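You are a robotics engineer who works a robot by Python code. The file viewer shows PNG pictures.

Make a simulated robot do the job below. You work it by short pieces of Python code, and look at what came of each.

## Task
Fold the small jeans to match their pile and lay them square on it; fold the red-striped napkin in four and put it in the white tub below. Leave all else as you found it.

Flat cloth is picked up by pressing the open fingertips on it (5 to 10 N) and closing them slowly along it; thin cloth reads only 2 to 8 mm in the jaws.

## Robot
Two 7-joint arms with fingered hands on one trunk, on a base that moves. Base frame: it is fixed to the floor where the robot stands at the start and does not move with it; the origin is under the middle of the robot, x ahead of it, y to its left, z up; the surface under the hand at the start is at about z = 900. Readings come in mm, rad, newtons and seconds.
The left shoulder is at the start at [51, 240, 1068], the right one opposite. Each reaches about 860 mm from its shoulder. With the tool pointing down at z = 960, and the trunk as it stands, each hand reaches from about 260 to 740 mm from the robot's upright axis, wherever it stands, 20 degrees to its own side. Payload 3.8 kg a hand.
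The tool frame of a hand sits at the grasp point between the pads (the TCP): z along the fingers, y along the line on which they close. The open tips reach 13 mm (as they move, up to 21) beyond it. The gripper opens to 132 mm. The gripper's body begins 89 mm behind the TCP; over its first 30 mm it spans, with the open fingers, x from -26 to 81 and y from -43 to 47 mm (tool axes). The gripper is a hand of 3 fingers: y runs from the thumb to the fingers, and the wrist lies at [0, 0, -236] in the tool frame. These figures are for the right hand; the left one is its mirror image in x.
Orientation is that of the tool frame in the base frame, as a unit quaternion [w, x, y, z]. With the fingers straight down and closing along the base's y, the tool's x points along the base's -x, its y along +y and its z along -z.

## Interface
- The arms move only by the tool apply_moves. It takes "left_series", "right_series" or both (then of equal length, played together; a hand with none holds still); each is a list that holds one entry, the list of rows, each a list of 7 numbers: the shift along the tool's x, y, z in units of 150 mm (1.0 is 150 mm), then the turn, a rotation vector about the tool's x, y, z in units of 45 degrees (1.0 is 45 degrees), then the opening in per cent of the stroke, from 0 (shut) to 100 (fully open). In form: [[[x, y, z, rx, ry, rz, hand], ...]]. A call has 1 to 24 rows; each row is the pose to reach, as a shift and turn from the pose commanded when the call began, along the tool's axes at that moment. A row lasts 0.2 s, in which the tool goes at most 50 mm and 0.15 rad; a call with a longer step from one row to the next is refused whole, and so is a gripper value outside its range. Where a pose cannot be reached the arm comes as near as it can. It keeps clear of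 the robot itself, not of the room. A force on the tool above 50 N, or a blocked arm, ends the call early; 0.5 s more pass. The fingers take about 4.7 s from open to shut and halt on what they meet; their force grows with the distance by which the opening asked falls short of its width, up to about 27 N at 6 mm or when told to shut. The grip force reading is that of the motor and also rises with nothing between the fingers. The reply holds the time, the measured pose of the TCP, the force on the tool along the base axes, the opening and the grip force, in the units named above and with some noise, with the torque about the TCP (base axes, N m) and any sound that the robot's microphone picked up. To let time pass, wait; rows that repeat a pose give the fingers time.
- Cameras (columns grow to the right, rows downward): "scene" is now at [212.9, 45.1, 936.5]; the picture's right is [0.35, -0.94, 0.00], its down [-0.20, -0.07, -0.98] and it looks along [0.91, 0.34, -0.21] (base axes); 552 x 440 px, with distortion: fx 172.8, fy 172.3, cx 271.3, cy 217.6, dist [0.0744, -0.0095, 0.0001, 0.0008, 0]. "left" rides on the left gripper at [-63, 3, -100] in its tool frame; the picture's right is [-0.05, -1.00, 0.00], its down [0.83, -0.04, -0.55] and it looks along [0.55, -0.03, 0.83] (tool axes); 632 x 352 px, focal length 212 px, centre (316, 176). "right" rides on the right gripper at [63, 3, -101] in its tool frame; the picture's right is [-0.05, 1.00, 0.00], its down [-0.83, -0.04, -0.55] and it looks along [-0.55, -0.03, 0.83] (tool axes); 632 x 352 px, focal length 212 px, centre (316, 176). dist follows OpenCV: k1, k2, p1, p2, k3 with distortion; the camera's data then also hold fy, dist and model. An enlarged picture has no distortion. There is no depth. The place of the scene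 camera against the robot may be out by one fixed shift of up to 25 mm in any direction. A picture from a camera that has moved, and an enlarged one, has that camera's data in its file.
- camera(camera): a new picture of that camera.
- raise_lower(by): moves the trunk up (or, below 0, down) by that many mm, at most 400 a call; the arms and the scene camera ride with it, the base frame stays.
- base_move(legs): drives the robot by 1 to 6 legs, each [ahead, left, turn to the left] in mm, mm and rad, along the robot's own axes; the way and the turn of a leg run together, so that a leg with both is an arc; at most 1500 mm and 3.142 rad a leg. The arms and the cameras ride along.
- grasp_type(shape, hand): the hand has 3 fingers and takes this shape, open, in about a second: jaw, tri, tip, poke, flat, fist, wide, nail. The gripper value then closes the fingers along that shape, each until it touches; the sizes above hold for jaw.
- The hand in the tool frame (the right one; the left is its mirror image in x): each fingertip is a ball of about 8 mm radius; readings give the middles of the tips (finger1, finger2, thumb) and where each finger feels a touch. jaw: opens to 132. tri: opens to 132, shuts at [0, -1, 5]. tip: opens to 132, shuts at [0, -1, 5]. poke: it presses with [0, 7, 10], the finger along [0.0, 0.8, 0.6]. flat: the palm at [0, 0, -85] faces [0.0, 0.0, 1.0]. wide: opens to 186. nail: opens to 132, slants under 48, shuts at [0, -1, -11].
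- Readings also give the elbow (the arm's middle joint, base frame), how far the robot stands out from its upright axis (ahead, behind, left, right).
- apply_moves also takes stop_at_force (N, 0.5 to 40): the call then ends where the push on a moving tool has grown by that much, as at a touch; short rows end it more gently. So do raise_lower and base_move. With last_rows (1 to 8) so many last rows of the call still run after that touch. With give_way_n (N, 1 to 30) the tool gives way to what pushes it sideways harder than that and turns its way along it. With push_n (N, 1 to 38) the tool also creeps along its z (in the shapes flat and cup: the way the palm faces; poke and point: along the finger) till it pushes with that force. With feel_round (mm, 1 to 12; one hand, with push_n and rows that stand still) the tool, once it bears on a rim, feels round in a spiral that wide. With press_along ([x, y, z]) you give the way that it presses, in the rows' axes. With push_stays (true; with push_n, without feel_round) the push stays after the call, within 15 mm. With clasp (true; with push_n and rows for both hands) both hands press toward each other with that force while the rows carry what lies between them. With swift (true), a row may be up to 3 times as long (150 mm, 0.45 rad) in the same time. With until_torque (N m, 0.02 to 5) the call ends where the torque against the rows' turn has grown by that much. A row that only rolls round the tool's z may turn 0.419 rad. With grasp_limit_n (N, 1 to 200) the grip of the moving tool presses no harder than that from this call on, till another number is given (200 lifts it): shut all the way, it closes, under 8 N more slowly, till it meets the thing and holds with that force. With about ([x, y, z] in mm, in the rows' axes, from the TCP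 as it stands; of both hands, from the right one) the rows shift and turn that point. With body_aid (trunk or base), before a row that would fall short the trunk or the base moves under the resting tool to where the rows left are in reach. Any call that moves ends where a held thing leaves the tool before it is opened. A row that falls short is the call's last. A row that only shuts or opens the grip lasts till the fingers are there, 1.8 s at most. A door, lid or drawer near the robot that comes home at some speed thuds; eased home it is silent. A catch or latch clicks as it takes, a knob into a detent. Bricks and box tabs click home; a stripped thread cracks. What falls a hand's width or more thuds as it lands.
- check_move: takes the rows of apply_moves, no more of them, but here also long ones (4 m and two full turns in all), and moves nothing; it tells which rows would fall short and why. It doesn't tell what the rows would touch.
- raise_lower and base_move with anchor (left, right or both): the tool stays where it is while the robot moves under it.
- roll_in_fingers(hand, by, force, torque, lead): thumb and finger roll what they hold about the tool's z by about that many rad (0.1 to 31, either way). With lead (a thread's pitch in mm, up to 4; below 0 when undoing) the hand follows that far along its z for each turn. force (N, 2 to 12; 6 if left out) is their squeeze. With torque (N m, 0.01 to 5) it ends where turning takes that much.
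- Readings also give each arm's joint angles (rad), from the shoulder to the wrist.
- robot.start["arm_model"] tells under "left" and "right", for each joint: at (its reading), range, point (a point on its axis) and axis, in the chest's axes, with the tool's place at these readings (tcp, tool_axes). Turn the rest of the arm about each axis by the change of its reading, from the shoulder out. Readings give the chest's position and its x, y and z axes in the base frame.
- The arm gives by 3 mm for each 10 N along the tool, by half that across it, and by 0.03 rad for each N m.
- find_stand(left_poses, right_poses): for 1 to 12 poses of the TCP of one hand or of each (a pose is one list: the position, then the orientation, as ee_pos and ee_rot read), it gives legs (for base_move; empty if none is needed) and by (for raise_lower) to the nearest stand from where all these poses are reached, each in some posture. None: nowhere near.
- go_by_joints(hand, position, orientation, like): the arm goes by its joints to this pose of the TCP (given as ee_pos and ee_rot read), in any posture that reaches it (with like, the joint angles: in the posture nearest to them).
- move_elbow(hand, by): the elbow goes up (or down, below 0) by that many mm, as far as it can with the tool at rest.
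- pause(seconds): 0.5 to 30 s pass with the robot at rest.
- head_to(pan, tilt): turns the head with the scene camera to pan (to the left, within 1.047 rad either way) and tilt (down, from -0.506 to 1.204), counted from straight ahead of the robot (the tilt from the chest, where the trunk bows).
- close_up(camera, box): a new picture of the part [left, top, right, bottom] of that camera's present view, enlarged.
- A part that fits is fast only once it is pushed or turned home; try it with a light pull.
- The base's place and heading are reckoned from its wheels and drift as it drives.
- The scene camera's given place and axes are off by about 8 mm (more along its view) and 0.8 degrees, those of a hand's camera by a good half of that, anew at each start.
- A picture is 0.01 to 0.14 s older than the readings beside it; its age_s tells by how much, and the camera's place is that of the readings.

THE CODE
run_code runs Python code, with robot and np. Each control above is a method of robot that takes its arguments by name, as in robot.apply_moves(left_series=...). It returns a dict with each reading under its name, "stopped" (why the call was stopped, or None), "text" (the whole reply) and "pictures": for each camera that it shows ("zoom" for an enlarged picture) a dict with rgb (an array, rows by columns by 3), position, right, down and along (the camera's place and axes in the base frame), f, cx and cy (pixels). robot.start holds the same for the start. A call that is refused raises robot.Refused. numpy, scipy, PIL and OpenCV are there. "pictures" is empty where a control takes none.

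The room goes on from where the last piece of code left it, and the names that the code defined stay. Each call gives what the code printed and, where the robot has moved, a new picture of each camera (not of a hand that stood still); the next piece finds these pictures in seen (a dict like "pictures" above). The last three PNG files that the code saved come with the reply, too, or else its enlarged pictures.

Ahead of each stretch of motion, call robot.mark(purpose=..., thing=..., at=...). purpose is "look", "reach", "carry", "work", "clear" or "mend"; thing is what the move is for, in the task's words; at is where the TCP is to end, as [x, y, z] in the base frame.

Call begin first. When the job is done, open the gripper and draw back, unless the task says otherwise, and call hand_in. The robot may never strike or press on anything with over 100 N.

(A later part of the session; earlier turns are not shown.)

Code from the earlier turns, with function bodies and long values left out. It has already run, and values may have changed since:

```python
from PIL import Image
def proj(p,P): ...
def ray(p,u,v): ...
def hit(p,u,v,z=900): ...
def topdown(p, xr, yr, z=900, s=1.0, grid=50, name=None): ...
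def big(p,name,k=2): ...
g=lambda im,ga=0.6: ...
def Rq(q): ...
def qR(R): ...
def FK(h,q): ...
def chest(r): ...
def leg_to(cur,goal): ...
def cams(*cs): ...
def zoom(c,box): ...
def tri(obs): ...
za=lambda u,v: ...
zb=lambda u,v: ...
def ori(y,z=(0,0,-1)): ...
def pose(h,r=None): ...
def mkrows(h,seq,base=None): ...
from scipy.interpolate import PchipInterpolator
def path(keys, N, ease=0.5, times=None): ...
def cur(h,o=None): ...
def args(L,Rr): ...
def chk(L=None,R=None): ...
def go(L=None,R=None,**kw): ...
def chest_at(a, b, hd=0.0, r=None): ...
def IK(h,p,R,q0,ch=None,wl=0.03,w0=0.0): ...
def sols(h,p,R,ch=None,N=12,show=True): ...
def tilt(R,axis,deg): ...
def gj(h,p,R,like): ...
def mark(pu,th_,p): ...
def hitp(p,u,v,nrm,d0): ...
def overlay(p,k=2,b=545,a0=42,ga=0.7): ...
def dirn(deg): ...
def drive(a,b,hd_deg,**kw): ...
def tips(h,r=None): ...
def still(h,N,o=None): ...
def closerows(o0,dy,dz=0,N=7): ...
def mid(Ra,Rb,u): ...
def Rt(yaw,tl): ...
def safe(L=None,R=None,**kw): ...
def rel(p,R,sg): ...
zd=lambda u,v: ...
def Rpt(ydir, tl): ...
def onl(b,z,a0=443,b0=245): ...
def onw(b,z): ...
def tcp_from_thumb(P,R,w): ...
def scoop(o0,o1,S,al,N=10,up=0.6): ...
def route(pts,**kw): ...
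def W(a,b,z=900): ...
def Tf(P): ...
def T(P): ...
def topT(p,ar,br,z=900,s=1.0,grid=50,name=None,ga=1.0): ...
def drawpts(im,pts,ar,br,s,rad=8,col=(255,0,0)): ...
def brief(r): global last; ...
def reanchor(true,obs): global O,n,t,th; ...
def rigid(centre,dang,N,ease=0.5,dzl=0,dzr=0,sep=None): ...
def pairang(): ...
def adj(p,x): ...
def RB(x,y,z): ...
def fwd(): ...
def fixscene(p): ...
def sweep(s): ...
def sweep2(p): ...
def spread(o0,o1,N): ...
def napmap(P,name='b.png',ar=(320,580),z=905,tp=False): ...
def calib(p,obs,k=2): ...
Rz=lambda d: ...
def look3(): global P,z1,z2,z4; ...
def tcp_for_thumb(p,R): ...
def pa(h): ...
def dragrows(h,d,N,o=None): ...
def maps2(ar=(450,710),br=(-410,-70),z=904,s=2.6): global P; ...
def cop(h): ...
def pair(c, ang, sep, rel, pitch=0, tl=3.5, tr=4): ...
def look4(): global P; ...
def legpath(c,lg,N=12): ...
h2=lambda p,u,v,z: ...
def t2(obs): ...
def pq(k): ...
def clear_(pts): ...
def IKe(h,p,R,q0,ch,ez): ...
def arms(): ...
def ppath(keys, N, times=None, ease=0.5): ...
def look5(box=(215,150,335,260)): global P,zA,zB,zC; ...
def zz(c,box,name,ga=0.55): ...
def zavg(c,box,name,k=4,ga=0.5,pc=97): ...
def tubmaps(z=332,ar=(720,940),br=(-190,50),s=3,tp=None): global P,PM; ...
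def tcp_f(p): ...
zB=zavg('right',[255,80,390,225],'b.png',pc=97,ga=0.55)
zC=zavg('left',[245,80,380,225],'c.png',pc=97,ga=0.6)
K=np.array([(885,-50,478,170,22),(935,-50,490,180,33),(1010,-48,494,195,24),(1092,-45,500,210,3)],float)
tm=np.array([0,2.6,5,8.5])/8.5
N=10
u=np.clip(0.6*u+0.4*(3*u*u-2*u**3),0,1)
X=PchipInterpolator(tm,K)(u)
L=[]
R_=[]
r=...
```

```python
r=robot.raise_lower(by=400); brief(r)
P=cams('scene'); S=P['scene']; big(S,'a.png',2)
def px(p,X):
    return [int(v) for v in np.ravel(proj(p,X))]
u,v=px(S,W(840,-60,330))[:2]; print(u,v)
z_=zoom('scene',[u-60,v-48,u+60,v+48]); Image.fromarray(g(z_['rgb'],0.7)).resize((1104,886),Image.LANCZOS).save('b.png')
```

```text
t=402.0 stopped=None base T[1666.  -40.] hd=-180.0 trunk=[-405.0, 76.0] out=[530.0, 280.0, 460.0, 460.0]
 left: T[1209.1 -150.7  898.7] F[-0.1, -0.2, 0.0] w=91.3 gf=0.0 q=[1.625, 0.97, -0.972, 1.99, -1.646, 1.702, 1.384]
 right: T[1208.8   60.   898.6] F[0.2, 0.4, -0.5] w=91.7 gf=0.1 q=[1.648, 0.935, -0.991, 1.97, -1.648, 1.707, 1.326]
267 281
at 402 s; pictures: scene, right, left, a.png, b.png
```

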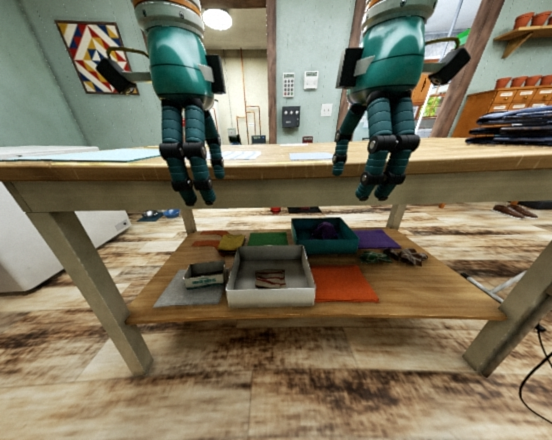

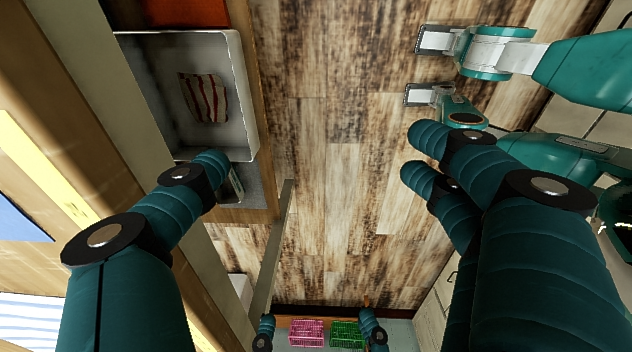

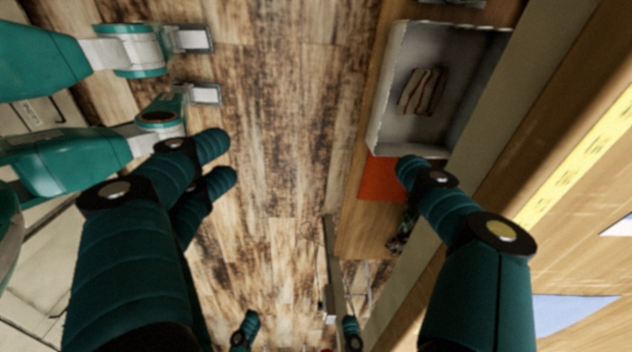

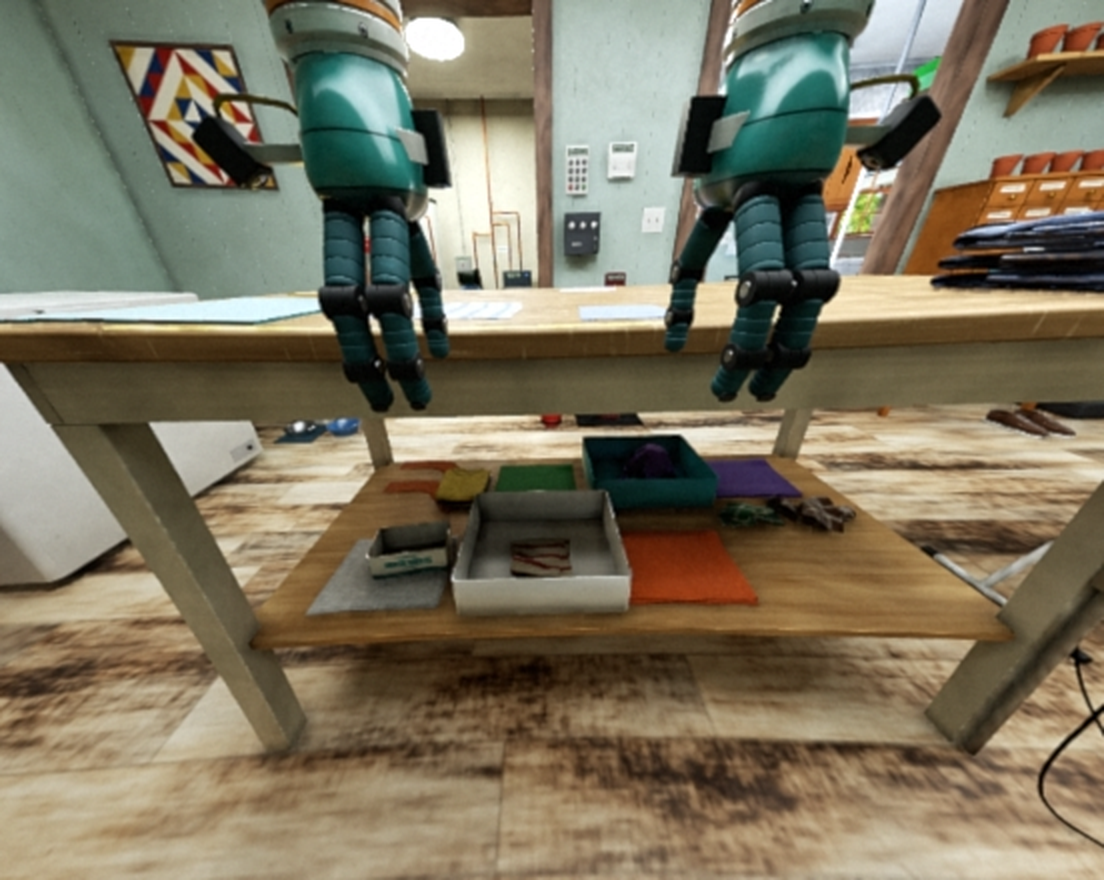

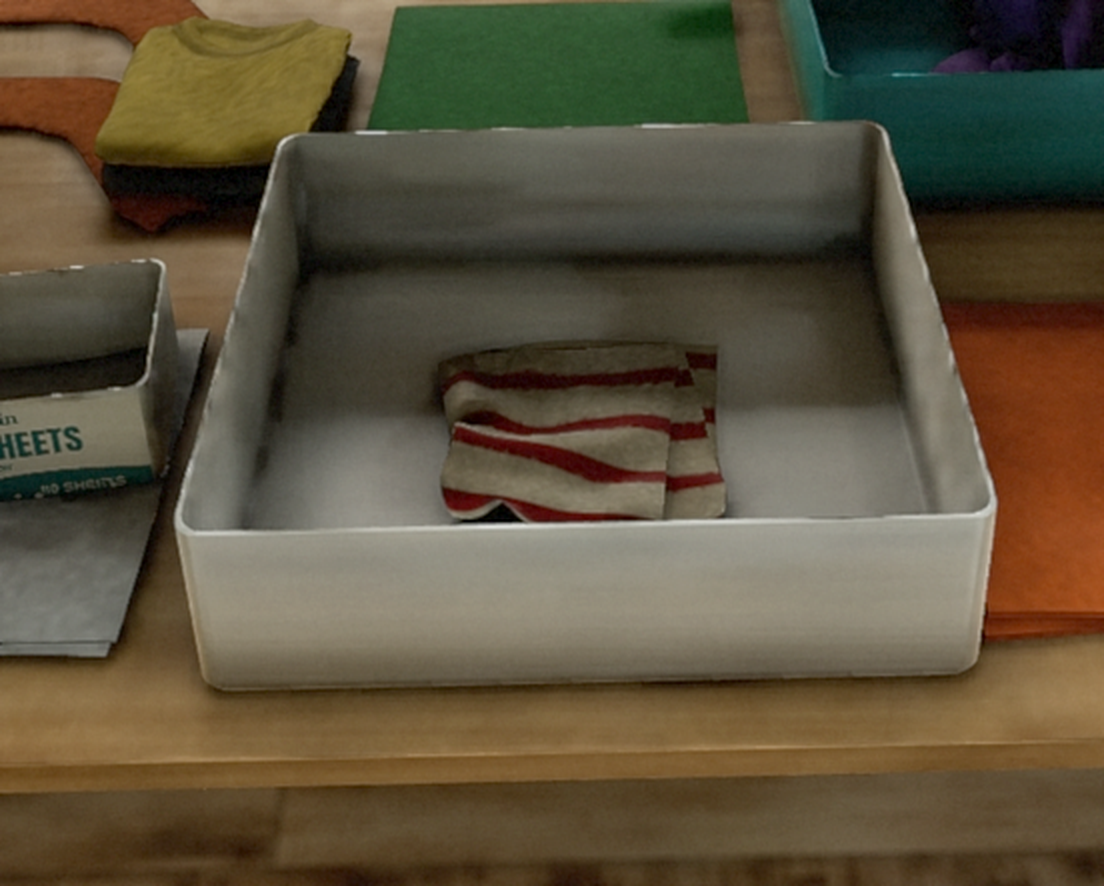

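```python
r = robot.camera(camera='scene')
from PIL import Image
Image.fromarray(r['pictures']['scene']['rgb']).save('final_scene.png')
print(r['text'][:1500])
```

```text
taken
at 402 s; pictures: final_scene.png
```

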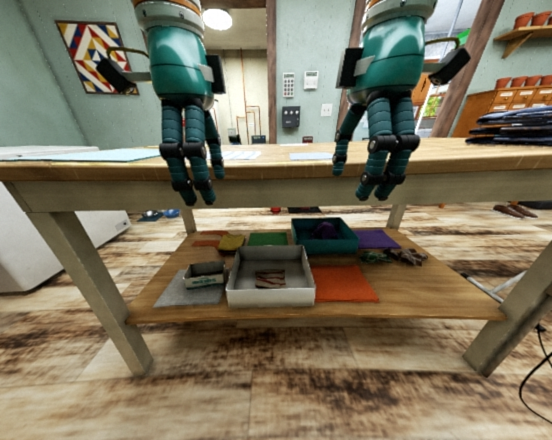

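Request:
hand_in()

```text
Handed in.
```

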